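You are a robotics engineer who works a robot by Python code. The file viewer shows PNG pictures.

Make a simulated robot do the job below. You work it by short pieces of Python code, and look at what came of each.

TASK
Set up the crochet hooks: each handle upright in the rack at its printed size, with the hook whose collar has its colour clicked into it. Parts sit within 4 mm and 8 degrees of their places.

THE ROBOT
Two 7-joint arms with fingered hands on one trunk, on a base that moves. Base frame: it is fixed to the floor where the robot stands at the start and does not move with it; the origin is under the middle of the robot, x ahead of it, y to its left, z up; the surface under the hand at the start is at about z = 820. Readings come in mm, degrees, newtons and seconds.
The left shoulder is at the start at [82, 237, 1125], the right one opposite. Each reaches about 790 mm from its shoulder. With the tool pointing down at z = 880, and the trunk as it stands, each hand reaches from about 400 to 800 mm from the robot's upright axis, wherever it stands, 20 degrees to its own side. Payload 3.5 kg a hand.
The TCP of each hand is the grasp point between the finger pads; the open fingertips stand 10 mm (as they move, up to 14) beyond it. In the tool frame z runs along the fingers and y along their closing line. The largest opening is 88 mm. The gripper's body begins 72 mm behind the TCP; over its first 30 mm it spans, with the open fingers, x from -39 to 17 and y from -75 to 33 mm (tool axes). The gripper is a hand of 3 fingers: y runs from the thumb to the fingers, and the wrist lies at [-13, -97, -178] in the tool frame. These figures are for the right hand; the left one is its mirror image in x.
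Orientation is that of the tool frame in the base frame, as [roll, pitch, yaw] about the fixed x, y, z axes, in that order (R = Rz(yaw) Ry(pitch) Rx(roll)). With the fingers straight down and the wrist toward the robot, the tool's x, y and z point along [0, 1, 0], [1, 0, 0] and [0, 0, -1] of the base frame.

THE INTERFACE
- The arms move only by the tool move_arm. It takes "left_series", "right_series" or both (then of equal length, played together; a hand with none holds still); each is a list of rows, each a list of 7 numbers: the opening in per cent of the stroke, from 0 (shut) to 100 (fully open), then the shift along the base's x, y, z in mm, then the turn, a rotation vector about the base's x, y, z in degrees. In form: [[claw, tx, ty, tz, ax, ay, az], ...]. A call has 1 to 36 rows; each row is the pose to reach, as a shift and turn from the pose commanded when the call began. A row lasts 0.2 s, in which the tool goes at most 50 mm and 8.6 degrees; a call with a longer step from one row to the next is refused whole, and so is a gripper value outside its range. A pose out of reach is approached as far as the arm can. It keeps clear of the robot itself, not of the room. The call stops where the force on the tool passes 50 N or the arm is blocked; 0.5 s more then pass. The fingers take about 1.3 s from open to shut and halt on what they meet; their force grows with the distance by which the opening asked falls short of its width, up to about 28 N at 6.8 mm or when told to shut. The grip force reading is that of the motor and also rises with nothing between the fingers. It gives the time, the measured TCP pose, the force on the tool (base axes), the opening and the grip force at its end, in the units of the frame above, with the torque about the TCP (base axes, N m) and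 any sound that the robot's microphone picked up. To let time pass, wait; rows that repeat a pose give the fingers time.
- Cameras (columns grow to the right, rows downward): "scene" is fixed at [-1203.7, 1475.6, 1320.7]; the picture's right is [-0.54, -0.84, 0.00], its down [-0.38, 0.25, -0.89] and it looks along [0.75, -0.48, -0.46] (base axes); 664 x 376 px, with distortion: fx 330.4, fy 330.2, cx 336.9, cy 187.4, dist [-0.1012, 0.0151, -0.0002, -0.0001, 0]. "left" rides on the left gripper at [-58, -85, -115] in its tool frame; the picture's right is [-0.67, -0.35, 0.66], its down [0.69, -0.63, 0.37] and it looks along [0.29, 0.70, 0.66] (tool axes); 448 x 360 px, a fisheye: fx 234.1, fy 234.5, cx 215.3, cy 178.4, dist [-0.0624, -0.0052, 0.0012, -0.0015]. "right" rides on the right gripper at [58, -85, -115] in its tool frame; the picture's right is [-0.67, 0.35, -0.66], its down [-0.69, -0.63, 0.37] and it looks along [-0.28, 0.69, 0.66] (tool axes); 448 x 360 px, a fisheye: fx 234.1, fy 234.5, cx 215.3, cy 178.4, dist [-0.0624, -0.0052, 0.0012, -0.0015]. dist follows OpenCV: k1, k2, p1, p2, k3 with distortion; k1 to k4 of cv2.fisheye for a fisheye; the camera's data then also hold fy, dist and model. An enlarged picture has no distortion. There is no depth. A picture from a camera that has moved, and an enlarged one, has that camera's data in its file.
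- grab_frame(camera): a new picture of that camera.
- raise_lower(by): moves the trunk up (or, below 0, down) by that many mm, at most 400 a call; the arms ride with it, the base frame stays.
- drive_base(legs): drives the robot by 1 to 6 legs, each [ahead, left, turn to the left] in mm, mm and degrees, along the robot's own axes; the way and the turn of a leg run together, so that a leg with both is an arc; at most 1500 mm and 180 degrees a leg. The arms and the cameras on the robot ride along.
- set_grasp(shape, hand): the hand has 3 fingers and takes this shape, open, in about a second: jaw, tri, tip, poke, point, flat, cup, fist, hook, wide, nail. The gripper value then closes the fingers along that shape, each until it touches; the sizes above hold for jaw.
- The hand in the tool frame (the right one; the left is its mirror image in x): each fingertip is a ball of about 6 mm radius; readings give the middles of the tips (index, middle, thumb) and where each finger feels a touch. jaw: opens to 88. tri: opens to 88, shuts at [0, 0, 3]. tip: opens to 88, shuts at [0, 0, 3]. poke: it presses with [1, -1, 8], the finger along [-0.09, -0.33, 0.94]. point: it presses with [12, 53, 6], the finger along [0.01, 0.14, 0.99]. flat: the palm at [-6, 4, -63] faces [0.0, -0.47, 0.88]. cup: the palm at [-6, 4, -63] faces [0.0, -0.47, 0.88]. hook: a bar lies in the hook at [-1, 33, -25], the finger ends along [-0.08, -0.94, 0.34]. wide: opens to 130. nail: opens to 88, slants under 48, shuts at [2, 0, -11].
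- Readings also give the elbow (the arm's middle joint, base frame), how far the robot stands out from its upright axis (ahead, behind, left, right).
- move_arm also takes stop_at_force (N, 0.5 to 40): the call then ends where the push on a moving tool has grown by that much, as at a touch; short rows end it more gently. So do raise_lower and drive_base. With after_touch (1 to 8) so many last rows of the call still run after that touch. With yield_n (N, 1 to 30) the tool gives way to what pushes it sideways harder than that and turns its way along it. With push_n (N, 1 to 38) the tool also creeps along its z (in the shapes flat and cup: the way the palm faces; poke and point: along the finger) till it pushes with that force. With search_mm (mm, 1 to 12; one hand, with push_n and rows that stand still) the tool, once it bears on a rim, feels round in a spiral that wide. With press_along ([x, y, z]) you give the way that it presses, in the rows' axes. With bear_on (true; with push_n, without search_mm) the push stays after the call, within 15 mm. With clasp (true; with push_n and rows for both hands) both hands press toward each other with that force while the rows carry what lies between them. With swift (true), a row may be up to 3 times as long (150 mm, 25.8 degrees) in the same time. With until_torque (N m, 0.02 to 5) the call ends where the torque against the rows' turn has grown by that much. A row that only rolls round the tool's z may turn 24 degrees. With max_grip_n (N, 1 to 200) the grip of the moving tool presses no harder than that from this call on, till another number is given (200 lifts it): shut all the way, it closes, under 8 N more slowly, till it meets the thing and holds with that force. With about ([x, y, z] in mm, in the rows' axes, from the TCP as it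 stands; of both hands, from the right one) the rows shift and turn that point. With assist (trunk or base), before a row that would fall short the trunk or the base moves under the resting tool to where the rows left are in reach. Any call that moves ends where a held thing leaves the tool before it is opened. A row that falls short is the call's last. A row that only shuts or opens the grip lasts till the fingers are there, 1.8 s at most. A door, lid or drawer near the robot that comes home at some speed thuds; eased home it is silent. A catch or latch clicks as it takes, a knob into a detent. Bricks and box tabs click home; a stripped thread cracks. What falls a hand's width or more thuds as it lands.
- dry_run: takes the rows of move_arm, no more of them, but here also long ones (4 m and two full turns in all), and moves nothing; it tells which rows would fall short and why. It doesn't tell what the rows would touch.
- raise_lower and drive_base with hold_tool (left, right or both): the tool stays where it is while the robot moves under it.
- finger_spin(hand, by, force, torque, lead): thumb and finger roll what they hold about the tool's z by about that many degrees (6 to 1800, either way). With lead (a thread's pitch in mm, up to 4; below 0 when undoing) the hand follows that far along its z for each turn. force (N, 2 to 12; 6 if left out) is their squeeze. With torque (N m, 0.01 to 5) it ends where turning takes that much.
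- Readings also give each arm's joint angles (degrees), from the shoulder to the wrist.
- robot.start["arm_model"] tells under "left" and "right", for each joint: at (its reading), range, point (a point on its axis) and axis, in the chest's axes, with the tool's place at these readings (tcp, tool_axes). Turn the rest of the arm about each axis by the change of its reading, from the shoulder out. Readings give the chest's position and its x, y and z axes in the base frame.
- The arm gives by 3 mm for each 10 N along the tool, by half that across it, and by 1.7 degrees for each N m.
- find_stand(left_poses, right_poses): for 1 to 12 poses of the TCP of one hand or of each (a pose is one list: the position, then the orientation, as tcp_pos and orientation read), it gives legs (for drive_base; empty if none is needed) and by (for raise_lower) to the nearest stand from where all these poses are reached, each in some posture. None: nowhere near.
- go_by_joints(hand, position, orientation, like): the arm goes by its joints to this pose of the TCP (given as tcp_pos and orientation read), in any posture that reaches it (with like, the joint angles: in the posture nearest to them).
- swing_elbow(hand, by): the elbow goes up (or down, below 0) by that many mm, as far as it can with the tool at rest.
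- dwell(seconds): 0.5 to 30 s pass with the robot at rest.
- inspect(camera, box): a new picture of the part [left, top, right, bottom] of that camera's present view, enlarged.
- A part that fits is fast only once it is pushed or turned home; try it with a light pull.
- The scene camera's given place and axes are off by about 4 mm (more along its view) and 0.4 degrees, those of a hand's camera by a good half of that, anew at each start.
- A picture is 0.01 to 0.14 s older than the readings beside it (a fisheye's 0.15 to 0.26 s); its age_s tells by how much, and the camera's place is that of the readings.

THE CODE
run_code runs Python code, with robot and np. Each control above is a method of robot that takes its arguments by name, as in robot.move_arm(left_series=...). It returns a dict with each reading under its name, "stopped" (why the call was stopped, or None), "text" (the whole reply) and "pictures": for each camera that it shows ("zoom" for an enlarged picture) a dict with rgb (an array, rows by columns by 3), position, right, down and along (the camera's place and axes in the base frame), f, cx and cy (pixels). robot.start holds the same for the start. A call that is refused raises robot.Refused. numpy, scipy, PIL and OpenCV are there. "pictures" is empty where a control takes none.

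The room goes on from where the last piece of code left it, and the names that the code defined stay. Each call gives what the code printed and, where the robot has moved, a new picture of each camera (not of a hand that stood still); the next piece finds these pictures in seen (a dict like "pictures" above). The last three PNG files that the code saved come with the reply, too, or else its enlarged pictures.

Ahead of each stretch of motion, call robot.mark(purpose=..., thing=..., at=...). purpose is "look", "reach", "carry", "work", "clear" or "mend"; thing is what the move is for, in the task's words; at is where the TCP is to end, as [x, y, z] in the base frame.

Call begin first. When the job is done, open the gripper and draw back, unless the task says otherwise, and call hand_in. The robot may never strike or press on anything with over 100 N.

Request:
begin()

```text
The code runs in /workdir/runs/start0.
t: 0.0
left_tcp_pos: [469.5, 265.2, 1071.4]
left_orientation: [-179.9, 0.1, 90.0]
left_force: [0.6, -0.2, -0.5]
left_wrist_torque: [0.0, 0.01, 0.0]
left_grip_width: 87.8
left_grasp_force: 0.0
left_shape: jaw
left_fingertips: [[-5.5, 49.2, 1.8], [8.5, 49.9, 2.5], [-0.7, -50.0, 1.1]]
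left_joint angles: [70.2, 86.2, -32.6, 126.1, 109.7, -103.8, 90.5]
left_elbow: [213.1, 506.4, 1166.6]
right_tcp_pos: [441.3, -150.6, 1101.8]
right_orientation: [-179.9, 0.0, 90.0]
right_force: [-0.8, 0.0, -0.8]
right_wrist_torque: [0.01, -0.02, -0.03]
right_grip_width: 87.7
right_grasp_force: 0.0
right_shape: jaw
right_fingertips: [[5.0, 49.0, 2.7], [-9.2, 49.0, 2.5], [0.2, -50.1, 1.7]]
right_joint angles: [110.3, 75.2, -66.8, 129.9, -131.0, 106.1, -132.7]
right_elbow: [271.3, -439.5, 1251.6]
trunk travel left (down, up): [-200.0, 255.0]
robot x, y, heading: [-0.6, 2.2, -0.1]
stands out: [535.0, 230.0, 572.0, 503.0]
chest position: [25.2, -0.1, 1121.8]
chest axes: [[0.9848, -0.0001, -0.1739], [0.0, 1.0, -0.0004], [0.1739, 0.0004, 0.9848]]
at 0 s; pictures: scene, right, left
```

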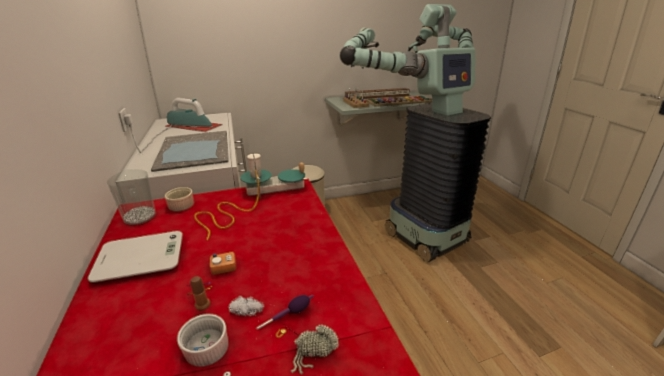

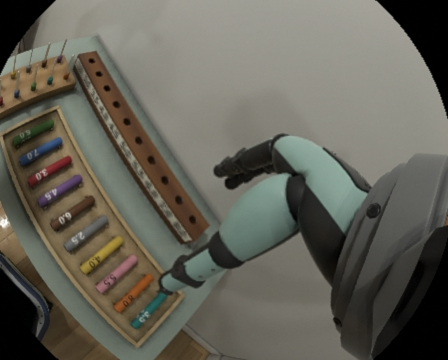

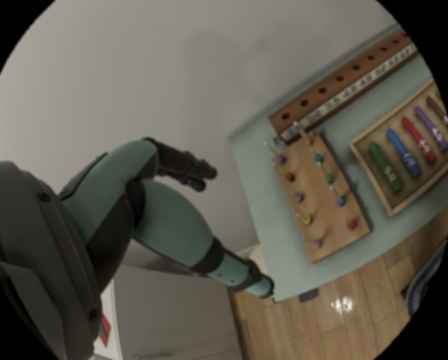

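```python
import json, cv2
from PIL import Image
print(robot.start.keys())
for k,v in robot.start['pictures'].items():
    print(k,{a:(b if a!='rgb' else b.shape) for a,b in v.items()})
print(robot.start['arm_model'])
a=robot.inspect(camera='right',box=[0,90,200,350]); print(a['text'])
b=robot.inspect(camera='left',box=[250,100,400,280]); print(b['text'])
c=robot.inspect(camera='scene',box=[315,70,440,130]); print(c['text'])
```

```text
dict_keys(['stopped', 'text', 't', 'left_tcp_pos', 'left_orientation', 'left_force', 'left_wrist_torque', 'left_grip_width', 'left_grasp_force', 'left_shape', 'left_fingertips', 'left_joint angles', 'left_elbow', 'right_tcp_pos', 'right_orientation', 'right_force', 'right_wrist_torque', 'right_grip_width', 'right_grasp_force', 'right_shape', 'right_fingertips', 'right_joint angles', 'right_elbow', 'trunk travel left (down, up)', 'robot x, y, heading', 'stands out', 'chest position', 'chest axes', 'pictures', 'arm_model'])
scene {'position': array([-1203.7,  1475.6,  1320.7]), 'right': array([-0.5416, -0.8406,  0.    ]), 'down': array([-0.3828,  0.2467, -0.8903]), 'along': array([ 0.7484, -0.4822, -0.4554]), 'f': 330.4, 'cx': 336.9, 'cy': 187.4, 'fy': 330.2, 'dist': array([-1.012e-01,  1.510e-02, -2.000e-04, -1.000e-04,  0.000e+00]), 'model': 'radial', 'age_s': 0.038, 'rgb': (376, 664, 3)}
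right {'position': array([ 355.9,  -90.5, 1216. ]), 'right': array([ 0.3501, -0.6694,  0.6551]), 'down': array([-0.6293, -0.6862, -0.3648]), 'along': array([ 0.6938, -0.2845, -0.6615]), 'f': 234.1, 'cx': 215.3, 'cy': 178.4, 'fy': 234.5, 'dist': array([-0.0624, -0.0052,  0.0012, -0.0015]), 'model': 'fisheye', 'age_s': 0.21, 'rgb': (360, 448, 3)}
left {'position': array([ 383.9,  208.2, 1185.7]), 'right': array([-0.3488, -0.6708, -0.6546]), 'down': array([-0.6299,  0.6849, -0.3662]), 'along': array([ 0.6939,  0.2845, -0.6614]), 'f': 234.1, 'cx': 215.3, 'cy': 178.4, 'fy': 234.5, 'dist': array([-0.0624, -0.0052,  0.0012, -0.0015]), 'model': 'fisheye', 'age_s': 0.228, 'rgb': (360, 448, 3)}
{'left': {'at': [70.19, 86.19, -32.62, 126.12, 109.7, -103.84, 90.46], 'range': [[-66.0, 170.0], [-23.0, 147.0], [-147.0, 147.0], [2.0, 144.0], [-164.0, 164.0], [-164.0, 164.0], [-172.0, 172.0]], 'point': [[36.4, 172.6, 0.8], [55.1, 236.1, 13.5], [85.5, 319.9, 28.1], [178.3, 504.8, 77.6], [236.9, 442.9, 121.7], [317.2, 278.7, 187.9], [357.5, 278.8, 150.4]], 'axis': [[0.001, -0.9552, -0.2959], [0.3362, -0.2784, 0.8997], [-0.3366, -0.9277, -0.1612], [0.5596, -0.0594, -0.8267], [-0.4134, 0.8445, -0.3404], [-0.9557, 0.0059, -0.2943], [-0.7329, -0.0005, 0.6804]], 'slides': [False, False, False, False, False, False, False], 'tcp': [443.9, 266.1, 29.8], 'tool_axes': [[-0.0011, 1.0, -0.0003], [0.9844, 0.0011, 0.1758], [0.1758, -0.0002, -0.9844]]}, 'right': {'at': [110.34, 75.24, -66.78, 129.86, -130.95, 106.08, -132.65], 'range': [[-66.0, 170.0], [-23.0, 147.0], [-147.0, 147.0], [2.0, 144.0], [-164.0, 164.0], [-164.0, 164.0], [-172.0, 172.0]], 'point': [[36.4, -173.5, 0.7], [55.0, -232.9, 26.4], [99.7, -301.3, 65.0], [221.2, -441.8, 168.7], [255.7, -356.2, 194.9], [282.5, -164.4, 211.8], [322.7, -164.4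, 174.4]], 'axis': [[-0.0008, -0.9555, 0.2951], [0.3503, -0.2767, -0.8948], [0.495, -0.7564, 0.4277], [-0.6355, 0.0206, 0.7718], [0.1376, 0.9867, 0.087], [-0.0674, 0.5874, -0.8065], [0.7326, 0.0009, -0.6807]], 'slides': [False, False, False, False, False, False, False], 'tcp': [409.0, -151.5, 53.7], 'tool_axes': [[-0.0004, 1.0, 0.0009], [0.9845, 0.0003, 0.1754], [0.1754, 0.0009, -0.9845]]}}
0.67 times; it has an f, cx and cy of its own
1.61 times; it has an f, cx and cy of its own
5.20 times; it has an f, cx and cy of its own
at 0 s; pictures: 002_zoom.png, 003_zoom.png, 004_zoom.png
```

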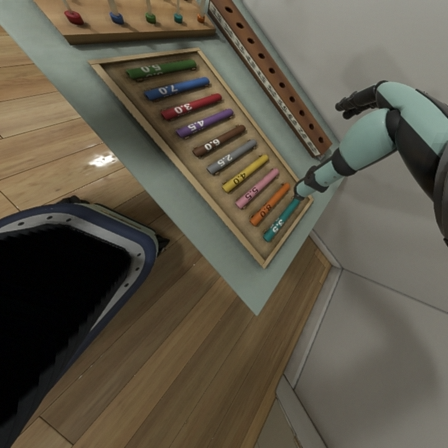

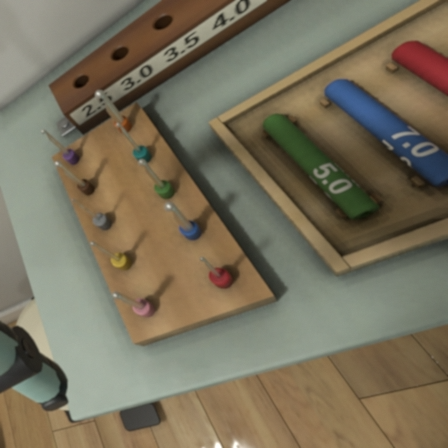

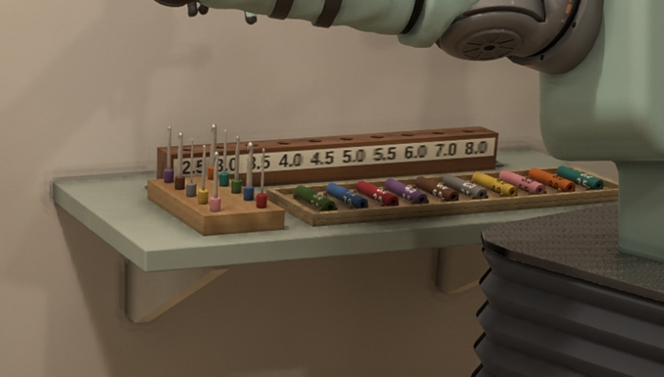

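```python
import os
print(os.getcwd(), os.listdir('.'))
def zoom(cam,box):
    r=robot.inspect(camera=cam,box=[int(v) for v in box]); return r['pictures']['zoom']
def show(name,img,s=1):
    im=np.asarray(img).astype(np.uint8)
    if s!=1: im=cv2.resize(im,None,fx=s,fy=s,interpolation=cv2.INTER_CUBIC)
    Image.fromarray(im).save(name)
z1=zoom('scene',[335,80,390,114]); z2=zoom('scene',[375,80,430,114])
z3=zoom('right',[0,105,90,195])
for z in (z1,z2,z3): print({a:(b if a!='rgb' else b.shape) for a,b in z.items()})
show('a.png',z1['rgb'],2);show('b.png',z2['rgb'],2);show('c.png',z3['rgb'],2)
```

```text
/workdir/runs/start0 ['now.json', '.link', '.new', '.mark', '.shown', 'printed.txt', 'pics']
{'position': array([-1203.7,  1475.6,  1320.7]), 'right': array([-0.5416, -0.8406,  0.    ]), 'down': array([-0.3828,  0.2467, -0.8903]), 'along': array([ 0.7484, -0.4822, -0.4554]), 'f': 3540.7, 'cx': 53.6, 'cy': 1167.2, 'age_s': 0.038, 'rgb': (377, 664, 3)}
{'position': array([-1203.7,  1475.6,  1320.7]), 'right': array([-0.5416, -0.8406,  0.    ]), 'down': array([-0.3828,  0.2467, -0.8903]), 'along': array([ 0.7484, -0.4822, -0.4554]), 'f': 3494.1, 'cx': -372.4, 'cy': 1157.7, 'age_s': 0.038, 'rgb': (377, 664, 3)}
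{'position': array([ 355.9,  -90.5, 1216. ]), 'right': array([ 0.3501, -0.6694,  0.6551]), 'down': array([-0.6293, -0.6862, -0.3648]), 'along': array([ 0.6938, -0.2845, -0.6615]), 'f': 427.8, 'cx': 708.3, 'cy': 319.5, 'age_s': 0.21, 'rgb': (448, 448, 3)}
at 0 s; pictures: a.png, b.png, c.png
```

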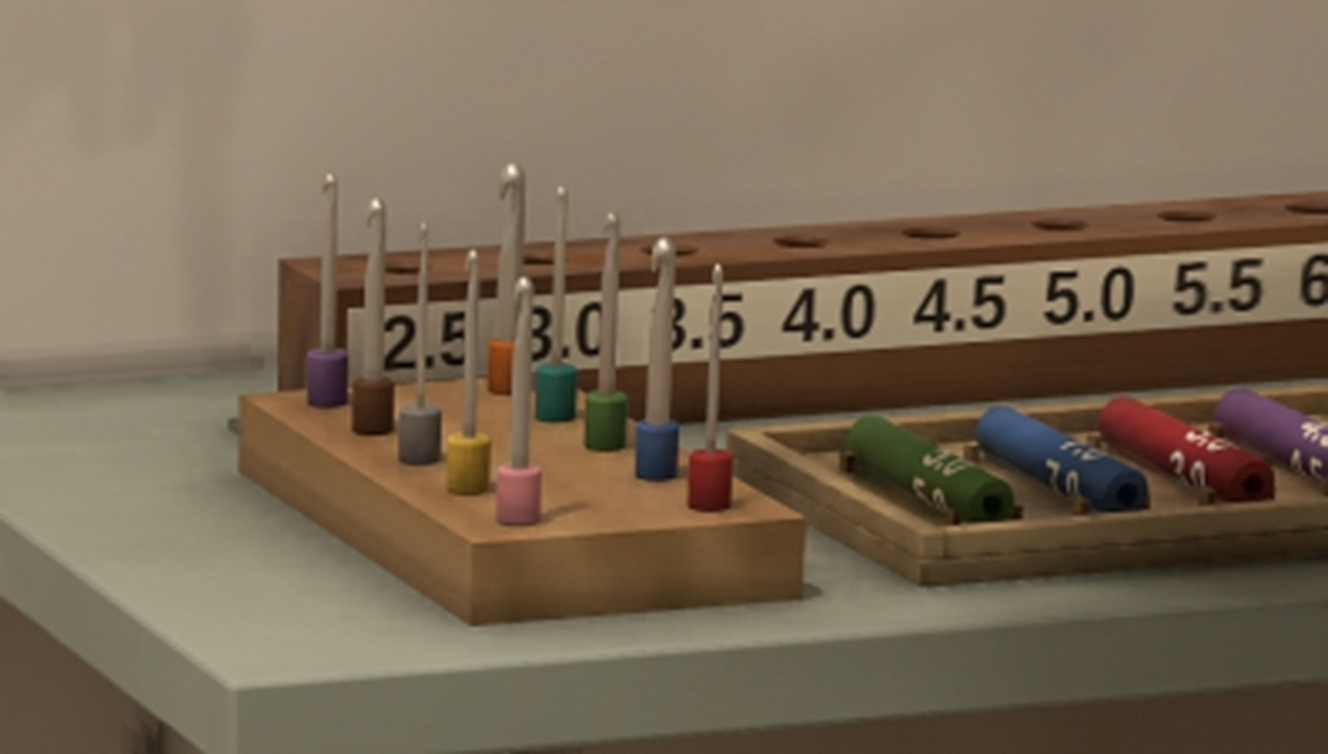

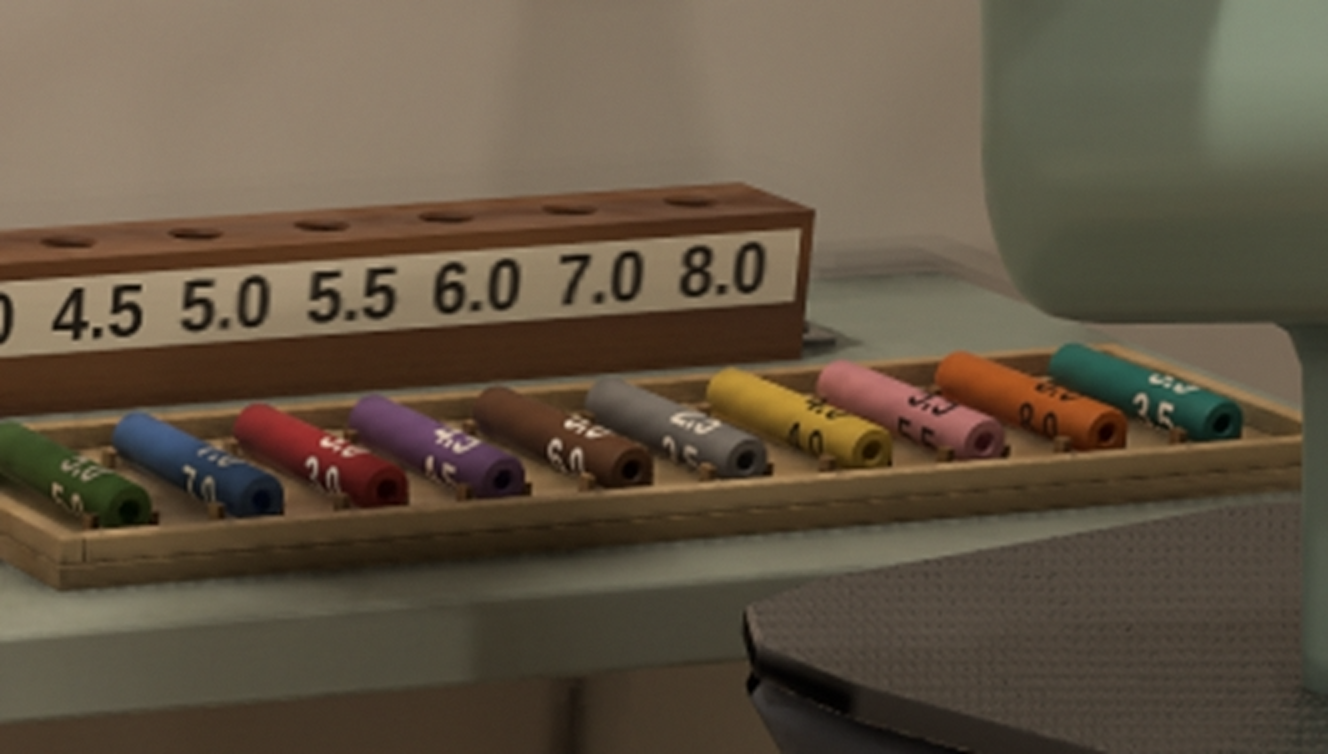

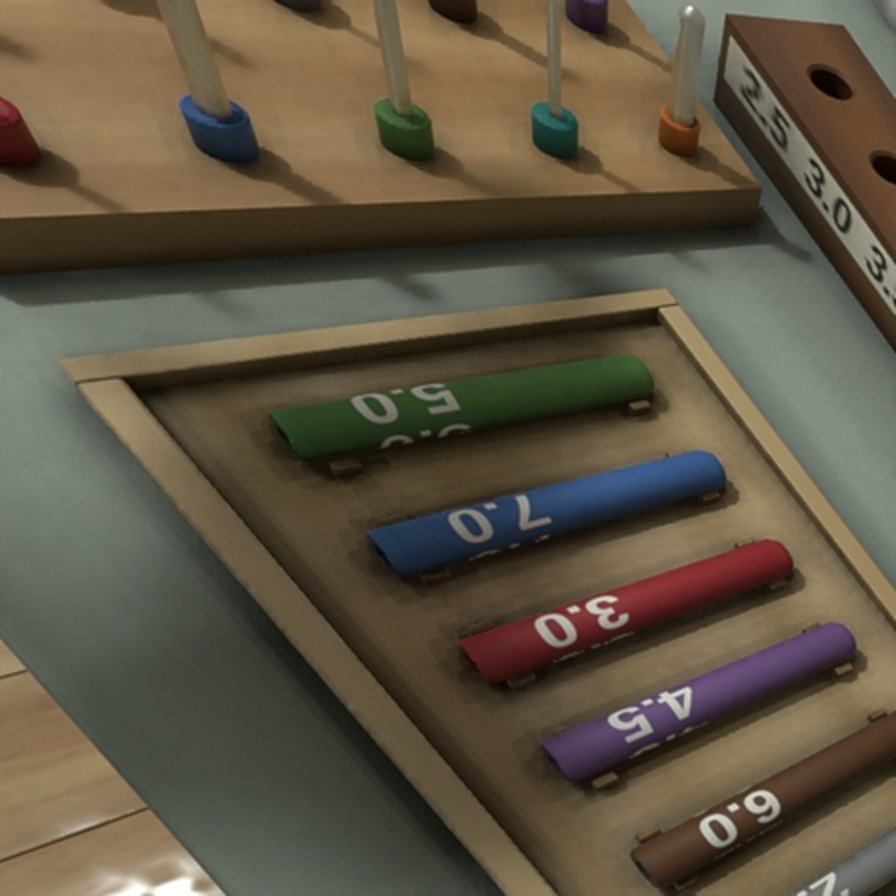

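```python
from scipy.spatial.transform import Rotation as Rot
from scipy.optimize import least_squares
np.set_printoptions(precision=2,suppress=True,linewidth=160)
def camR(p):
    M=np.array([p['right'],p['down'],p['along']],float)
    u,s,vt=np.linalg.svd(M); return u@vt
def proj(p,X):
    X=np.asarray(X,float); q=(X-p['position'])@camR(p).T
    fy=p.get('fy',p['f']); m=p.get('model')
    if m=='fisheye':
        r=np.hypot(q[...,0],q[...,1]); th=np.arctan2(r,q[...,2]); k=p['dist']
        td=th*(1+k[0]*th**2+k[1]*th**4+k[2]*th**6+k[3]*th**8); s=td/np.maximum(r,1e-9)
        x=q[...,0]*s;y=q[...,1]*s
    else:
        x=q[...,0]/q[...,2];y=q[...,1]/q[...,2]
        if m=='radial':
            k=p['dist'];r2=x*x+y*y;d=1+k[0]*r2+k[1]*r2*r2+k[4]*r2**3
            x,y=x*d+2*k[2]*x*y+k[3]*(r2+2*x*x), y*d+k[2]*(r2+2*y*y)+2*k[3]*x*y
    return np.stack([p['f']*x+p['cx'],fy*y+p['cy']],-1)
def ray(p,uv):
    uv=np.asarray(uv,float); x=(uv[...,0]-p['cx'])/p['f']; y=(uv[...,1]-p['cy'])/p.get('fy',p['f'])
    if p.get('model')=='fisheye':
        td=np.hypot(x,y);th=td.copy();k=p['dist']
        for _ in range(20): th=td/(1+k[0]*th**2+k[1]*th**4+k[2]*th**6+k[3]*th**8)
        s=np.sin(th)/np.maximum(td,1e-9); d=np.stack([x*s,y*s,np.cos(th)],-1)
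    else: d=np.stack([x,y,np.ones_like(x)],-1)
    d=d@camR(p); return d/np.linalg.norm(d,axis=-1,keepdims=True)
def onz(p,uv,z):
    d=ray(p,uv); return p['position']+d*((z-p['position'][2])/d[...,2])[...,None]
def tri(obs):
    A=np.zeros((3,3));b=np.zeros(3)
    for p,uv in obs:
        d=ray(p,uv);M=np.eye(3)-np.outer(d,d);A+=M;b+=M@p['position']
    X=np.linalg.solve(A,b)
    return X,[float(np.linalg.norm(np.cross(X-p['position'],ray(p,uv)))) for p,uv in obs]
def tiles(cam,box,size=56,step=44):
    out=[]
    xs=list(range(box[0],max(box[2]-size,box[0])+step,step)); ys=list(range(box[1],max(box[3]-size,box[1])+step,step))
    for x in xs:
        for y in ys:
            x0=min(x,448-size);y0=min(y,360-size)
            try: out.append(zoom(cam,[x0,y0,x0+size,y0+size]))
            except Exception as e: print(x0,y0,e)
    return out
def sample(ts,X):
    out=np.zeros(X.shape[:-1]+(3,),np.uint8);best=np.full(X.shape[:-1],-1.0)
    for p in ts:
        uv=proj(p,X).astype(np.float32);h,w=p['rgb'].shape[:2]
        front=((X-p['position'])@p['along'])>0
        m=np.minimum(np.minimum(uv[...,0],w-1-uv[...,0]),np.minimum(uv[...,1],h-1-uv[...,1]))
        sc=np.where((m>=0)&front,(0.5 if p.get('model') else 1+m),-1)
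        if sc.max()<0: continue
        im=cv2.remap(np.ascontiguousarray(p['rgb']),uv[...,0],uv[...,1],cv2.INTER_LINEAR)
        k=sc>best;out[k]=im[k];best[k]=sc[k]
    return out
def ortho(ts,z,xr,yr,s=2,grid=50):
    xs=xr[1]-np.arange(int((xr[1]-xr[0])*s))/s; ys=yr[1]-np.arange(int((yr[1]-yr[0])*s))/s
    X=np.stack(list(np.meshgrid(xs,ys,indexing='ij'))+[np.full((len(xs),len(ys)),z)],-1)
    im=sample(ts,X)
    if grid:
        for x in range(int(np.ceil(xr[0]/grid))*grid,int(xr[1]),grid):
            r=int((xr[1]-x)*s);im[r:r+1,::4]=255;cv2.putText(im,str(x),(2,r-2),0,0.45,(255,255,0),1)
        for y in range(int(np.ceil(yr[0]/grid))*grid,int(yr[1]),grid):
            c=int((yr[1]-y)*s);im[::4,c:c+1]=255;cv2.putText(im,str(y),(c+2,12),0,0.45,(255,255,0),1)
    return im
R0=robot.grab_frame(camera='right')['pictures']['right'];L0=robot.grab_frame(camera='left')['pictures']['left']
TR0=tiles('right',[0,30,220,350])+[R0];TL0=tiles('left',[250,20,448,280])+[L0]
S1,S2=z1,z2
show('a.png',ortho(TR0,835,(330,760),(-350,350)));show('b.png',ortho(TL0,835,(330,760),(-350,350)))
print(len(TR0),len(TL0))
```

```text
36 31
at 0 s; pictures: a.png, b.png
```

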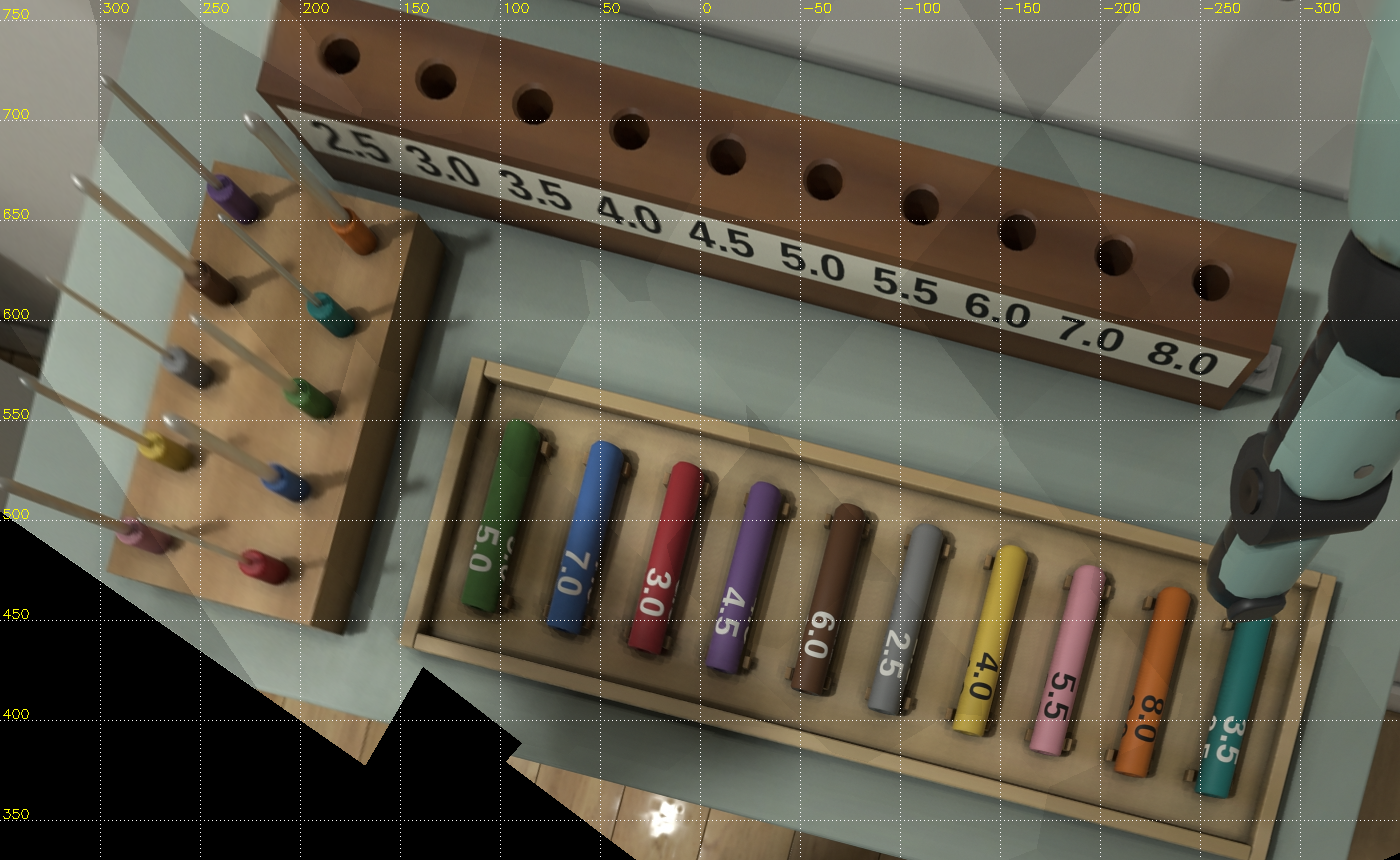

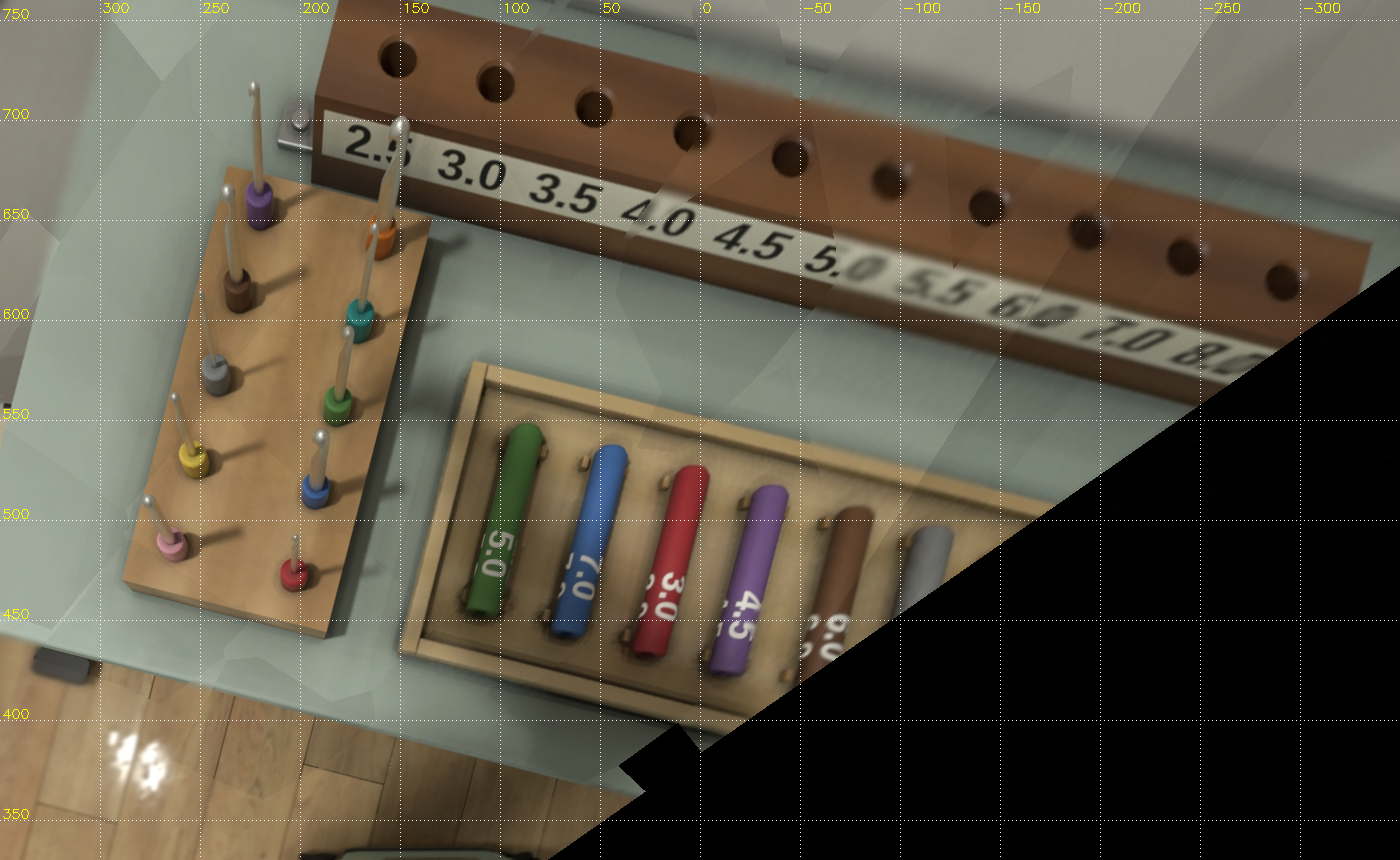

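```python
def op(c,r,z=835,x1=760,y1=350,s=2): return np.array([x1-r/s,y1-c/s,z])
def tri2(pairs):
    A=np.zeros((3,3));b=np.zeros(3);L=[]
    for C,P in pairs:
        d=(P-C)/np.linalg.norm(P-C);M=np.eye(3)-np.outer(d,d);A+=M;b+=M@C;L.append((C,d))
    X=np.linalg.solve(A,b);return X,np.array([np.linalg.norm(np.cross(X-C,d)) for C,d in L])
pts={'h2.5':((341,56),(398,59)),'h3':((437,81),(495,84)),'h3.5':((534,106),(594,109)),'h4':((630,131),(692,133)),'h4.5':((727,156),(790,158)),'h5':((824,181),(889,182)),'h5.5':((920,206),(987,207)),'h6':((1017,232),(1086,231)),'h7':((1113,257),(1185,256)),'h8':((1211,282),(1284,281)),
'rackFL':((257,90),(316,95)),'rackFLbot':((332,180),(312,183)),'trayBL':((473,358),(476,363)),'trayFL':((401,643),(401,650)),'blkBL':((214,162),(227,167)),'blkBR':((419,215),(432,219)),'blkFR':((312,624),(326,637)),'blkFL':((107,570),(123,580)),
'tip_purple':((104,78),(254,85)),'tip_brown':((77,180),(229,189)),'tip_orange':((250,118),(401,123)),'tip_blue':((170,422),(321,436)),'tip_green':((194,316),(348,329)),'tip_yellow':((22,380),(174,396)),
'col_purple':((220,184),(259,188)),'col_orange':((343,219),(383,222)),'col_blue':((277,475),(316,485)),'col_red':((252,561),(294,571)),'col_pink':((130,529),(171,539)),
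'greenmid':((503,516),(505,520)),'redmid':((665,558),(671,562))}
P3={}
for k,(r,l) in pts.items():
    X,e=tri2([(R0['position'],op(*r)),(L0['position'],op(*l))]);P3[k]=X;print(k,X,e)
```

```text
h2.5 [699.2  156.23 867.45] [0.55 0.55]
h3 [687.58 112.24 867.69] [0.52 0.52]
h3.5 [675.54  67.63 868.41] [0.5 0.5]
h4 [663.83  23.72 869.06] [0.3 0.3]
h4.5 [652.39 -20.44 869.19] [0.27 0.27]
h5 [640.88 -64.6  869.68] [0.06 0.06]
h5.5 [ 629.15 -108.2   870.21] [0.02 0.02]
h6 [ 617.71 -152.23  870.4 ] [0.39 0.39]
h7 [ 605.8  -195.54  871.28] [0.44 0.44]
h8 [ 594.59 -239.95  871.21] [0.49 0.49]
rackFL [682.18 193.52 868.59] [0.84 0.84]
rackFLbot [680.28 193.43 821.52] [0.65 0.65]
trayBL [578.72 112.31 836.79] [1.06 1.06]
trayFL [436.7  149.34 835.22] [1.72 1.72]
blkBL [671.43 235.93 842.5 ] [0.92 0.92]
blkBR [645.52 135.53 842.76] [0.74 0.74]
blkFR [442.92 187.24 843.93] [2.86 2.86]
blkFL [469.73 286.17 844.88] [2.1 2.1]
tip_purple [646.75 219.82 910.94] [1.07 1.07]
tip_brown [605.08 229.54 912.01] [1.11 1.11]
tip_orange [631.65 162.06 910.55] [0.68 0.68]
tip_blue [508.99 193.47 911.22] [1.23 1.23]
tip_green [550.62 182.96 912.04] [1.37 1.37]
tip_yellow [524.55 250.93 912.45] [1.68 1.68]
col_purple [648.32 219.7  858.01] [0.64 0.64]
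col_orange [631.83 161.78 858.43] [0.43 0.43]
col_blue [510.59 192.92 857.96] [1.72 1.72]
col_red [469.73 203.24 859.89] [1.62 1.62]
col_pink [484.77 260.52 859.5 ] [1.65 1.65]
greenmid [500.53  97.76 836.3 ] [0.91 0.91]
redmid [478.85  16.41 838.8 ] [0.86 0.86]
at 0 s; pictures: none, as the robot has not moved
```

```python
th=np.radians(-14.7)
U=np.array([np.cos(th),np.sin(th),0]);V=np.array([-np.sin(th),np.cos(th),0]);W=np.array([0,0,1.])
SH=np.array([U,V,W]).T
def uvw(X): return np.asarray(X)@SH
def xyz(u,v,w): return SH@np.array([u,v,w],float)
for k,X in P3.items(): print(k,uvw(X))
def Rori(o): return Rot.from_euler('xyz',o,degrees=True).as_matrix()
def oriR(R): return Rot.from_matrix(R).as_euler('xyz',degrees=True)
def Rv(v): return Rot.from_rotvec(np.asarray(v,float),degrees=True).as_matrix()
def rv(R): return Rot.from_matrix(R).as_rotvec(degrees=True)
def Rpick(al):
    a=np.radians(al);z=np.cos(a)*U-np.sin(a)*W;y=V;return np.array([np.cross(y,z),y,z]).T
def Rplace(al,psi):
    # psi: azimuth of tool z, from U toward V
    return Rv(W*(psi-180))@Rv(V*90)@Rpick(al)
st=robot.start
cmd={h:(np.array(st[h+'_tcp_pos'],float),Rori(st[h+'_orientation'])) for h in('left','right')}
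def row(h,g,p,R): return [float(g)]+list(map(float,np.asarray(p)-cmd[h][0]))+list(map(float,rv(R@cmd[h][1].T)))
print(Rplace(68,80).T@SH)
sizes=['2.5','3','3.5','4','4.5','5','5.5','6','7','8']
hv=lambda i:222-42*i
for al in (68,):
  for psi in (90,70,50):
    for hi,si in ((5,0),(9,2),(0,5),(8,9)):
        rows=[row('right',34,xyz(440,hv(hi),900),Rpick(al)),row('right',34,xyz(440,hv(hi),835),Rpick(al)),row('right',34,xyz(440,hv(hi),900),Rpick(al)),
              row('right',34,P3['h'+sizes[si]]+[0,0,85],Rplace(al,psi)),row('right',34,P3['h'+sizes[si]]+[0,0,20],Rplace(al,psi))]
        r=robot.dry_run(right_series=rows);print(al,psi,hi,si,r['text'])
print(r.keys())
```

```text
h2.5 [636.67 328.54 867.45]
h3 [636.59 283.05 867.69]
h3.5 [636.26 236.84 868.41]
h4 [636.08 191.39 869.06]
h4.5 [636.22 145.77 869.19]
h5 [636.29 100.15 869.68]
h5.5 [636.01  55.   870.21]
h6 [636.12   9.51 870.4 ]
h7 [635.59 -35.41 871.28]
h8 [636.01 -81.21 871.21]
rackFL [610.74 360.29 868.59]
rackFLbot [608.93 359.72 821.52]
trayBL [531.28 255.48 836.79]
trayFL [384.51 255.27 835.22]
blkBL [589.59 398.59 842.5 ]
blkBR [590.   294.91 842.76]
blkFR [380.91 293.51 843.93]
blkFL [381.73 396.   844.88]
tip_purple [569.8  376.74 910.94]
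tip_brown [527.03 375.57 912.01]
tip_orange [569.85 317.04 910.55]
tip_blue [443.24 316.3  911.22]
tip_green [486.17 316.69 912.04]
tip_yellow [443.71 375.83 912.45]
col_purple [571.35 377.02 858.01]
col_orange [570.1  316.81 858.43]
col_blue [444.92 316.18 857.96]
col_red [402.78 315.79 859.89]
col_pink [402.8  375.01 859.5 ]
greenmid [459.34 221.57 836.3 ]
redmid [459.02 137.38 838.8 ]
[[ 0.07  0.37  0.93]
 [ 0.98 -0.17 -0.  ]
 [ 0.16  0.91 -0.37]]
68 90 5 0 right hand would fall short: row 4, 5 (row 4: joint 5 at its end (1 is at the shoulder); short by 9.0 mm and 3.0 degrees; another posture of the arm reaches the last pose; with assist the robot looks for a place from which the rows are in reach)
right fingertips at the last pose, as now bent (base frame): [[746.0, 147.0, 892.0], [745.0, 142.0, 879.0], [649.0, 169.0, 888.0]]
68 90 9 2 right hand would fall short: row 1, 3 (row 1: joint 3, 4, 7 at its end (1 is at the shoulder); short by 42.0 mm and 14.0 degrees; another posture of the arm reaches the last pose; with assist the robot looks for a place from which the rows are in reach)
right fingertips at the last pose, as now bent (base frame): [[722.0, 58.0, 893.0], [722.0, 54.0, 880.0], [625.0, 81.0, 889.0]]
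68 90 0 5 every row is in reach
right fingertips at the last pose, as now bent (base frame): [[687.0, -74.0, 894.0], [687.0, -78.0, 881.0], [591.0, -51.0, 890.0]]
68 90 8 9 every row is in reach
right fingertips at the last pose, as now bent (base frame): [[641.0, -249.0, 896.0], [641.0, -254.0, 882.0], [545.0, -227.0, 891.0]]
68 70 5 0 right hand would fall short: row 4, 5 (row 4: joint 5 at its end (1 is at the shoulder); short by 211.0 mm and 75.0 degrees; another posture of the arm reaches the last pose; with assist the robot looks for a place from which the rows are in reach)
right fingertips at the last pose, as now bent (base frame): [[740.0, 131.0, 892.0], [738.0, 127.0, 879.0], [657.0, 185.0, 888.0]]
68 70 9 2 right hand would fall short: row 1, 3, 4, 5 (row 1: joint 3, 4, 7 at its end (1 is at the shoulder); short by 42.0 mm and 14.0 degrees; another posture of the arm reaches the last pose; with assist the robot looks for a place from which the rows are in reach)
right fingertips at the last pose, as now bent (base frame): [[716.0, 42.0, 893.0], [714.0, 38.0, 880.0], [633.0, 96.0, 889.0]]
68 70 0 5 right hand would fall short: row 4, 5 (row 4: joint 5 at its end (1 is at the shoulder); short by 133.0 mm and 76.0 degrees; another posture of the arm reaches the last pose; with assist the robot looks for a place from which the rows are in reach)
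right fingertips at the last pose, as now bent (base frame): [[681.0, -90.0, 894.0], [680.0, -94.0, 881.0], [598.0, -36.0, 890.0]]
68 70 8 9 every row is in reach
right fingertips at the last pose, as now bent (base frame): [[635.0, -265.0, 896.0], [633.0, -269.0, 882.0], [552.0, -211.0, 891.0]]
68 50 5 0 right hand would fall short: row 4, 5 (row 4: joint 5 at its end (1 is at the shoulder); short by 281.0 mm and 111.0 degrees; the last pose is in reach with the trunk moved by -100.0 mm; with assist the robot looks for a place from which the rows are in reach)
right fingertips at the last pose, as now bent (base frame): [[729.0, 118.0, 892.0], [726.0, 115.0, 879.0], [669.0, 197.0, 888.0]]
68 50 9 2 right hand would fall short: row 1, 3, 4, 5 (row 1: joint 3, 4, 7 at its end (1 is at the shoulder); short by 42.0 mm and 14.0 degrees; another posture of the arm reaches the last pose; with assist the robot looks for a place from which the rows are in reach)
right fingertips at the last pose, as now bent (base frame): [[705.0, 29.0, 893.0], [702.0, 26.0, 880.0], [645.0, 108.0, 889.0]]
68 50 0 5 right hand would fall short: row 4, 5 (row 4: joint 5 at its end (1 is at the shoulder); short by 175.0 mm and 110.0 degrees; another posture of the arm reaches the last pose; with assist the robot looks for a place from which the rows are in reach)
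right fingertips at the last pose, as now bent (base frame): [[670.0, -103.0, 894.0], [667.0, -106.0, 881.0], [611.0, -24.0, 890.0]]
68 50 8 9 right hand would fall short: row 4, 5 (row 4: joint 5 at its end (1 is at the shoulder); short by 71.0 mm and 50.0 degrees; another posture of the arm reaches the last pose; with assist the robot looks for a place from which the rows are in reach)
right fingertips at the last pose, as now bent (base frame): [[624.0, -278.0, 896.0], [621.0, -282.0, 882.0], [565.0, -199.0, 891.0]]
dict_keys(['stopped', 'text', 'right hand would fall short', 'right fingertips at the last pose, as now bent (base frame)', 'pictures'])
at 0 s; pictures: scene
```

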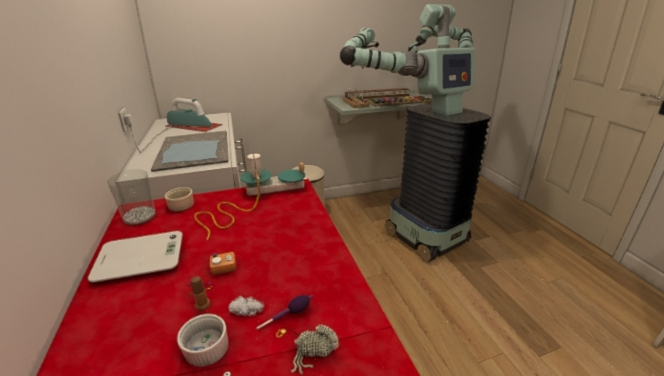

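```python
AM=robot.start['arm_model']
def rodr(a,t):
    K=np.array([[0,-a[2],a[1]],[a[2],0,-a[0]],[-a[1],a[0],0]]);return np.eye(3)+np.sin(t)*K+(1-np.cos(t))*K@K
ARM={}
for h in AM:
    m=AM[h];ax=np.array(m['axis']);ax/=np.linalg.norm(ax,axis=1,keepdims=True)
    T=np.array(m['tool_axes']).T;u_,s_,vt_=np.linalg.svd(T)
    ARM[h]=dict(at=np.array(m['at']),rng=np.array(m['range']),pt=np.array(m['point']),ax=ax,tcp=np.array(m['tcp']),T=u_@vt_)
CH0=(np.array(st['chest position']),np.array(st['chest axes']).T)
def fk(h,q,ch=CH0):
    m=ARM[h];R=ch[1].copy();t=ch[0].copy();P=[];A=[]
    for i in range(7):
        P.append(R@m['pt'][i]+t);A.append(R@m['ax'][i])
        Ri=rodr(m['ax'][i],np.radians(q[i]-m['at'][i]));t=t+R@(m['pt'][i]-Ri@m['pt'][i]);R=R@Ri
    return R@m['tcp']+t,R@m['T'],np.array(P),np.array(A)
def ik(h,p,R,q0,ch=CH0,it=60,null=0.0):
    m=ARM[h];q=np.array(q0,float);lo,hi=m['rng'].T;mid=(lo+hi)/2;half=(hi-lo)/2
    for k in range(it):
        x,T,P,A=fk(h,q,ch);e=np.r_[(p-x),200*Rot.from_matrix(R@T.T).as_rotvec()]
        J=np.vstack([np.cross(A,x-P).T,200*A.T])
        Ji=J.T@np.linalg.inv(J@J.T+25*np.eye(6));dq=Ji@e
        if null and k<it-8:
            g=-((q-mid)/half)**7*null;dq+=(np.eye(7)-Ji@J)@g
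        elif np.linalg.norm(e)<0.3: break
        n=np.abs(dq).max()
        if n>0.3:dq*=0.3/n
        q=np.clip(q+np.degrees(dq),lo,hi)
    x,T,P,A=fk(h,q,ch);err=np.linalg.norm(np.r_[(p-x),200*Rot.from_matrix(R@T.T).as_rotvec()])
    return q,err,np.minimum(q-lo,hi-q).min(),P
for h in ARM:
    x,T,P,A=fk(h,st[h+'_joint angles']);print(h,x,oriR(T));print(P); print('in tool',(P-x)@T)
def interp(p0,R0_,p1,R1,n):
    w=rv(R1@R0_.T);return [(p0+(p1-p0)*k/n,Rv(w*k/n)@R0_) for k in range(1,n+1)]
def follow(h,q,poses,ch=CH0,n=6,null=0.3):
    x,T,_,_=fk(h,q,ch);out=[]
    for p,R in poses:
        worst=0
        for pp,RR in interp(x,T,p,R,n):
            q,e,mg,P=ik(h,pp,RR,q,ch,it=16,null=null);worst=max(worst,e)
        x,T=p,R;out.append((q.copy(),worst,mg,P))
    return out
for psi in (110,90,70):
  for hi_,si in ((5,0),(9,2),(0,5),(8,9)):
    o=follow('right',st['right_joint angles'],[(xyz(440,hv(hi_),835),Rpick(68)),(P3['h'+sizes[si]]+[0,0,25],Rplace(68,psi))])
    for q,e,mg,P in o: print(psi,hi_,si,q.round(0),round(e,1),round(mg,1),uvw(P[3]).round(0),uvw(P[5]).round(0))
```

```text
left [ 467.64  265.9  1074.1 ] [179.86   0.11  90.11]
[[  61.19  172.5  1116.19]
 [  81.81  236.   1125.42]
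 [ 114.28  319.8  1134.49]
 [ 214.25  504.72 1167.07]
 [ 279.63  442.86 1200.38]
 [ 370.26  278.73 1251.76]
 [ 403.45  278.78 1207.84]]
in tool [[ -92.68 -406.55  -42.92]
 [ -29.24 -385.77  -52.22]
 [  54.48 -353.12  -61.36]
 [ 239.14 -252.71  -94.05]
 [ 177.1  -187.36 -127.08]
 [  12.69  -96.93 -177.93]
 [  12.75  -63.84 -133.92]]
right [ 437.19 -151.56 1103.13] [179.94   0.05  90.09]
[[  61.17 -173.6  1116.23]
 [  83.96 -233.   1138.31]
 [ 134.75 -301.36 1168.55]
 [ 272.57 -441.75 1249.5 ]
 [ 311.05 -356.1  1269.16]
 [ 340.21 -164.26 1280.9 ]
 [ 373.27 -164.3  1237.06]]
in tool [[ -21.46 -376.06  -13.47]
 [ -80.91 -353.34  -35.48]
 [-149.38 -302.62  -65.6 ]
 [-290.07 -164.92 -146.28]
 [-204.49 -126.29 -165.98]
 [ -12.7   -96.82 -177.86]
 [ -12.76  -63.8  -133.99]]
110 5 0 [  89.   64. -102.  130. -164.   43. -155.] 0.1 0.3 [ 414. -335. 1142.] [ 385.  -85. 1005.]
110 5 0 [  95.    1. -128.   19. -114.  -30.  -25.] 27.5 17.2 [ 380.  -35. 1062.] [585. 141. 964.]
110 9 2 [  94.   96. -121.  135. -155.   14. -168.] 12.5 4.3 [ 304. -453. 1194.] [ 385. -253. 1005.]
110 9 2 [  93.   24. -112.   50. -111.  -25.  -53.] 0.0 35.2 [ 433. -138. 1091.] [603.  44. 948.]
110 0 5 [ 111.   22. -112.   97. -150.   37. -134.] 0.1 13.8 [ 421. -100. 1180.] [ 385.  125. 1005.]
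110 0 5 [  91.   48. -111.   72. -111.  -30.  -60.] 0.0 35.5 [ 439. -257. 1118.] [603. -92. 950.]
110 8 9 [  86.   89. -109.  136. -158.   23. -165.] 5.1 6.0 [ 332. -437. 1174.] [ 385. -211. 1005.]
110 8 9 [  86.   69. -114.   75. -124.  -49.  -45.] 0.1 32.9 [ 400. -362. 1134.] [ 603. -274.  951.]
90 5 0 [  89.   64. -102.  130. -164.   43. -155.] 0.1 0.3 [ 414. -335. 1142.] [ 385.  -85. 1005.]
90 5 0 [  70.   -2.  -30.   39. -162.   19. -100.] 0.2 2.3 [357. -61. 976.] [540. 159. 947.]
90 9 2 [  94.   96. -121.  135. -155.   14. -168.] 12.5 4.3 [ 304. -453. 1194.] [ 385. -253. 1005.]
90 9 2 [  55.   12.  -31.   68. -161.   32. -105.] 0.1 2.7 [ 358. -154.  923.] [540.  67. 948.]
90 0 5 [ 111.   22. -112.   97. -150.   37. -134.] 0.1 13.8 [ 421. -100. 1180.] [ 385.  125. 1005.]
90 0 5 [  44.   34.  -32.   88. -146.   31. -107.] 0.1 17.9 [ 351. -285.  921.] [540. -70. 950.]
90 8 9 [  86.   89. -109.  136. -158.   23. -165.] 5.1 6.0 [ 332. -437. 1174.] [ 385. -211. 1005.]
90 8 9 [ 71.  77. -92.  95. -92. -20. -94.] 0.0 48.7 [ 365. -410. 1115.] [ 539. -251.  951.]
70 5 0 [  89.   64. -102.  130. -164.   43. -155.] 0.1 0.3 [ 414. -335. 1142.] [ 385.  -85. 1005.]
70 5 0 [ 105.   -3. -131.   43. -164.   42.   16.] 135.6 0.0 [ 368.   -8. 1103.] [488. 202. 947.]
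70 9 2 [  94.   96. -121.  135. -155.   14. -168.] 12.5 4.3 [ 304. -453. 1194.] [ 385. -253. 1005.]
70 9 2 [  67.   21.  -58.   80. -164.   57.  -46.] 160.8 0.0 [ 399. -168.  975.] [474. 109. 976.]
70 0 5 [ 111.   22. -112.   97. -150.   37. -134.] 0.1 13.8 [ 421. -100. 1180.] [ 385.  125. 1005.]
70 0 5 [  38.   23.  -25.   99. -164.   53.  -85.] 121.7 0.0 [ 315. -248.  880.] [483. -31. 965.]
70 8 9 [  86.   89. -109.  136. -158.   23. -165.] 5.1 6.0 [ 332. -437. 1174.] [ 385. -211. 1005.]
70 8 9 [  20.   32.   -3.  107. -159.   45. -113.] 0.1 4.9 [ 246. -341.  868.] [ 487. -208.  951.]
at 0 s; pictures: none, as the robot has not moved
```

```python
import time
rng=np.random.default_rng(0)
def sols(h,p,R,ch=CH0,n=40):
    m=ARM[h];out=[]
    for k in range(n):
        q0=m['rng'][:,0]+(m['rng'][:,1]-m['rng'][:,0])*(0.1+0.8*rng.random(7))
        q,e,mg,P=ik(h,p,R,q0,ch,it=60,null=0.5)
        if e<1 and not any(np.abs(q-o[0]).max()<25 for o in out): out.append((q,mg,P))
    return sorted(out,key=lambda o:-o[1])
t0=time.time()
for nm,p,R in (('pick5',xyz(440,hv(5),835),Rpick(68)),('pick9',xyz(440,hv(9),835),Rpick(68)),('pick0',xyz(440,hv(0),835),Rpick(68)),('pl0',P3['h2.5']+[0,0,25],Rplace(68,95)),('pl4',P3['h4.5']+[0,0,25],Rplace(68,95)),('pl9',P3['h8']+[0,0,25],Rplace(68,95))):
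    print(nm)
    for q,mg,P in sols('right',p,R,n=25)[:6]: print('  ',q.round(0),round(mg),uvw(P[3]).round(0))
print(time.time()-t0)
```

```text
pick5
   [ 33.  42. -34. 129.  66. -85.   5.] 15 [ 310. -347.  913.]
   [ 79.  65. -90. 130.  46. -48.  38.] 14 [ 405. -352. 1108.]
   [ 17. -13.  -0. 128. 149. 129.  62.] 10 [ 162. -128.  829.]
   [  37.   47.  -40.  129. -160.   79.  144.] 4 [ 327. -358.  937.]
   [ 124.   43. -145.  129.  153.   38.  -84.] 2 [ 415. -204. 1265.]
   [  89.   64. -102.  130. -164.   43. -155.] 0 [ 414. -336. 1141.]
pick9
   [-54. 135.  24. 129. -45. -12. 108.] 12 [ 318. -401. 1242.]
   [  3.  42.   6. 133.  91. -92. -26.] 11 [ 175. -413.  892.]
   [   3.   67.   -7.  133. -128.   62.  121.] 11 [ 208. -479.  992.]
   [ 60.  98. -83. 135.  57. -20.  -4.] 9 [ 285. -471. 1163.]
   [-51. 139.  19. 129. 118.  16. -67.] 8 [ 325. -385. 1253.]
   [ 15.  -2.  29. 134. 153. 157.  30.] 7 [ 173. -202.  818.]
pick0
   [ 86.  26. -84.  97.  58. -59.  40.] 47 [ 432. -151. 1068.]
   [ 59.  14. -53.  97.  55. -83.  18.] 37 [ 368. -153.  935.]
   [ 111.   22. -112.   97. -150.   37. -134.] 14 [ 421.  -99. 1180.]
   [ 36. -17. -22.  95. 154. 100. 104.] 6 [223. -69. 868.]
pl0
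   [  92.    7. -105.   35.  -50.  -10. -117.] 30 [ 396.  -58. 1063.]
   [ 78.   5. -57.  35.  53.  -9.  88.] 28 [ 382.  -70. 1010.]
   [  77.    4.  -54.   35. -129.   10. -102.] 27 [ 381.  -69. 1007.]
pl4
   [ 59.  38. -53.  80.  46. -18. 101.] 61 [ 395. -269.  976.]
   [  89.   45. -104.   81.  126.   23.   38.] 38 [ 440. -243. 1106.]
   [ 44.  12. -11.  79.  61. -47.  60.] 35 [ 325. -192.  885.]
   [  53.   33.  -41.   80. -137.   25. -108.] 27 [ 378. -258.  945.]
pl9
   [ 64.  76. -81.  91.  42.  18. 108.] 53 [ 360. -413. 1095.]
   [  75.   76.  -97.   91. -110.  -25.  -74.] 50 [ 372. -402. 1121.]
   [ 29.  25.  14.  89.  93. -71.  45.] 48 [ 282. -295.  868.]
   [  79.  -11.  102.   91.   56. -133.   25.] 12 [360. -51. 991.]
   [  29.   52.  -17.   89.  -89.   36. -161.] 11 [ 302. -396.  947.]
3.6675961017608643
at 0 s; pictures: none, as the robot has not moved
```

```python
AL=72
order=[5,2,9,6,3,0,7,4,1,8]  # tray index for each slot
names=['green','blue','red','purple','brown','grey','yellow','pink','orange','teal']
q0=np.array(st['right_joint angles'])
qg,e,mg,P=ik('right',xyz(440,hv(5),925),Rpick(AL),[79,65,-90,130,46,-48,38],null=0.3);print(qg,e,mg)
for s in np.linspace(0,1,11):
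    x,T,P,A=fk('right',q0+(qg-q0)*s);print(round(s,1),uvw(x).round(0),uvw(T[:,2]),uvw(x+T@[58,-85,-115]).round(0),uvw(P[5]).round(0))
q=qg
for si,hi_ in enumerate(order):
    o=follow('right',q,[(xyz(440,hv(hi_),900),Rpick(AL)),(xyz(440,hv(hi_),835),Rpick(AL)),(xyz(440,hv(hi_),900),Rpick(AL)),(P3['h'+sizes[si]]+[0,0,85],Rplace(AL,95)),(P3['h'+sizes[si]]+[0,0,25],Rplace(AL,95))],null=0.2)
    q=o[-1][0];print(si,o[1][0].round(0),o[-1][0].round(0),[round(a[1],1) for a in o],[round(a[2]) for a in o],uvw(o[-1][3][3]).round(0))
z=zoom('scene',[372,94,392,106]);show('a.png',z['rgb'],2)
```

```text
[ 88.3   71.57 -81.43 133.41  74.4  -50.53  26.84] 0.012068809728154373 10.591113450957664
0.0 [ 461.  -36. 1103.] [ 0. -0. -1.] [ 364.   -1. 1218.] [ 371.  -73. 1281.]
0.1 [ 408.   -1. 1075.] [-0.32  0.19 -0.93] [ 356.   11. 1220.] [ 378.  -72. 1263.]
0.2 [ 354.   32. 1073.] [-0.61  0.4  -0.69] [ 362.   20. 1227.] [ 384.  -71. 1245.]
0.3 [ 316.   64. 1095.] [-0.73  0.61 -0.32] [ 382.   24. 1228.] [ 390.  -71. 1227.]
0.4 [ 308.   93. 1127.] [-0.61  0.79  0.06] [ 412.   21. 1215.] [ 394.  -72. 1208.]
0.5 [ 331.  115. 1152.] [-0.27  0.91  0.31] [ 441.   11. 1183.] [ 397.  -73. 1190.]
0.6 [ 377.  126. 1152.] [0.17 0.93 0.31] [ 455.   -6. 1136.] [ 399.  -74. 1171.]
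0.7 [ 427.  122. 1120.] [0.55 0.83 0.07] [ 448.  -27. 1086.] [ 400.  -76. 1153.]
0.8 [ 462.  100. 1061.] [ 0.72  0.61 -0.33] [ 421.  -48. 1046.] [ 400.  -79. 1134.]
0.9 [467.  62. 990.] [ 0.62  0.31 -0.72] [ 384.  -64. 1024.] [ 399.  -82. 1116.]
1.0 [440.  12. 925.] [ 0.31 -0.   -0.95] [ 349.  -73. 1016.] [ 397.  -85. 1098.]
0 [ 69.  64. -77. 128.  58. -51.  26.] [ 78.   5. -61.  33.  64.  -2.  79.] [np.float64(0.0), np.float64(0.0), np.float64(0.0), np.float64(0.0), np.float64(0.0)] [12, 16, 12, 28, 28] [ 381.  -69. 1009.]
1 [ 81.  41. -82. 112.  59. -57.  37.] [ 66.  11. -44.  52.  49. -15.  83.] [np.float64(0.0), np.float64(0.0), np.float64(0.0), np.float64(0.0), np.float64(0.0)] [28, 32, 28, 35, 34] [ 381. -125.  964.]
2 [ 64.  97. -85. 133.  74. -21. -17.] [ 61.  19. -45.  64.  47. -17.  89.] [np.float64(0.0), np.float64(0.0), np.float64(0.0), np.float64(0.0), np.float64(0.0)] [6, 11, 7, 45, 42] [ 385. -175.  952.]
3 [ 76.  74. -89. 131.  53. -39.  26.] [ 57.  27. -44.  73.  51. -19.  88.] [np.float64(0.0), np.float64(0.0), np.float64(0.0), np.float64(0.0), np.float64(0.0)] [8, 13, 8, 53, 50] [ 383. -220.  946.]
4 [ 83.  49. -87. 118.  56. -52.  39.] [ 53.  34. -44.  79.  56. -18.  85.] [np.float64(0.0), np.float64(0.0), np.float64(0.0), np.float64(0.0), np.float64(0.0)] [22, 26, 22, 58, 57] [ 379. -262.  949.]
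5 [ 89.  26. -86.  96.  62. -54.  38.] [ 51.  42. -45.  84.  65. -15.  79.] [np.float64(0.0), np.float64(0.0), np.float64(0.0), np.float64(0.0), np.float64(0.0)] [44, 48, 44, 54, 60] [ 374. -303.  958.]
6 [ 81.  82. -98. 133.  49. -30.  22.] [ 68.  58. -79.  88. 101.  11.  52.] [np.float64(0.0), np.float64(0.0), np.float64(0.0), np.float64(0.0), np.float64(0.0)] [7, 11, 6, 40, 56] [ 402. -340. 1055.]
7 [ 85.  57. -93. 124.  52. -46.  39.] [ 45.  55. -44.  89. 105. -12.  42.] [np.float64(0.0), np.float64(0.0), np.float64(0.0), np.float64(0.0), np.float64(0.0)] [16, 20, 16, 45, 55] [ 352. -370.  981.]
8 [ 76.  32. -74. 104.  62. -64.  32.] [ 34.  50. -25.  89. 108. -28.  38.] [np.float64(0.0), np.float64(0.0), np.float64(0.0), np.float64(0.0), np.float64(0.0)] [36, 40, 36, 48, 55] [ 317. -379.  945.]
9 [ 16.  65. -18. 132.  84. -67. -14.] [ 27.  42.  -5.  88. 107. -47.  38.] [np.float64(0.0), np.float64(0.0), np.float64(0.0), np.float64(0.0), np.float64(0.0)] [8, 12, 8, 50, 56] [ 288. -364.  907.]
at 0 s; pictures: a.png
```

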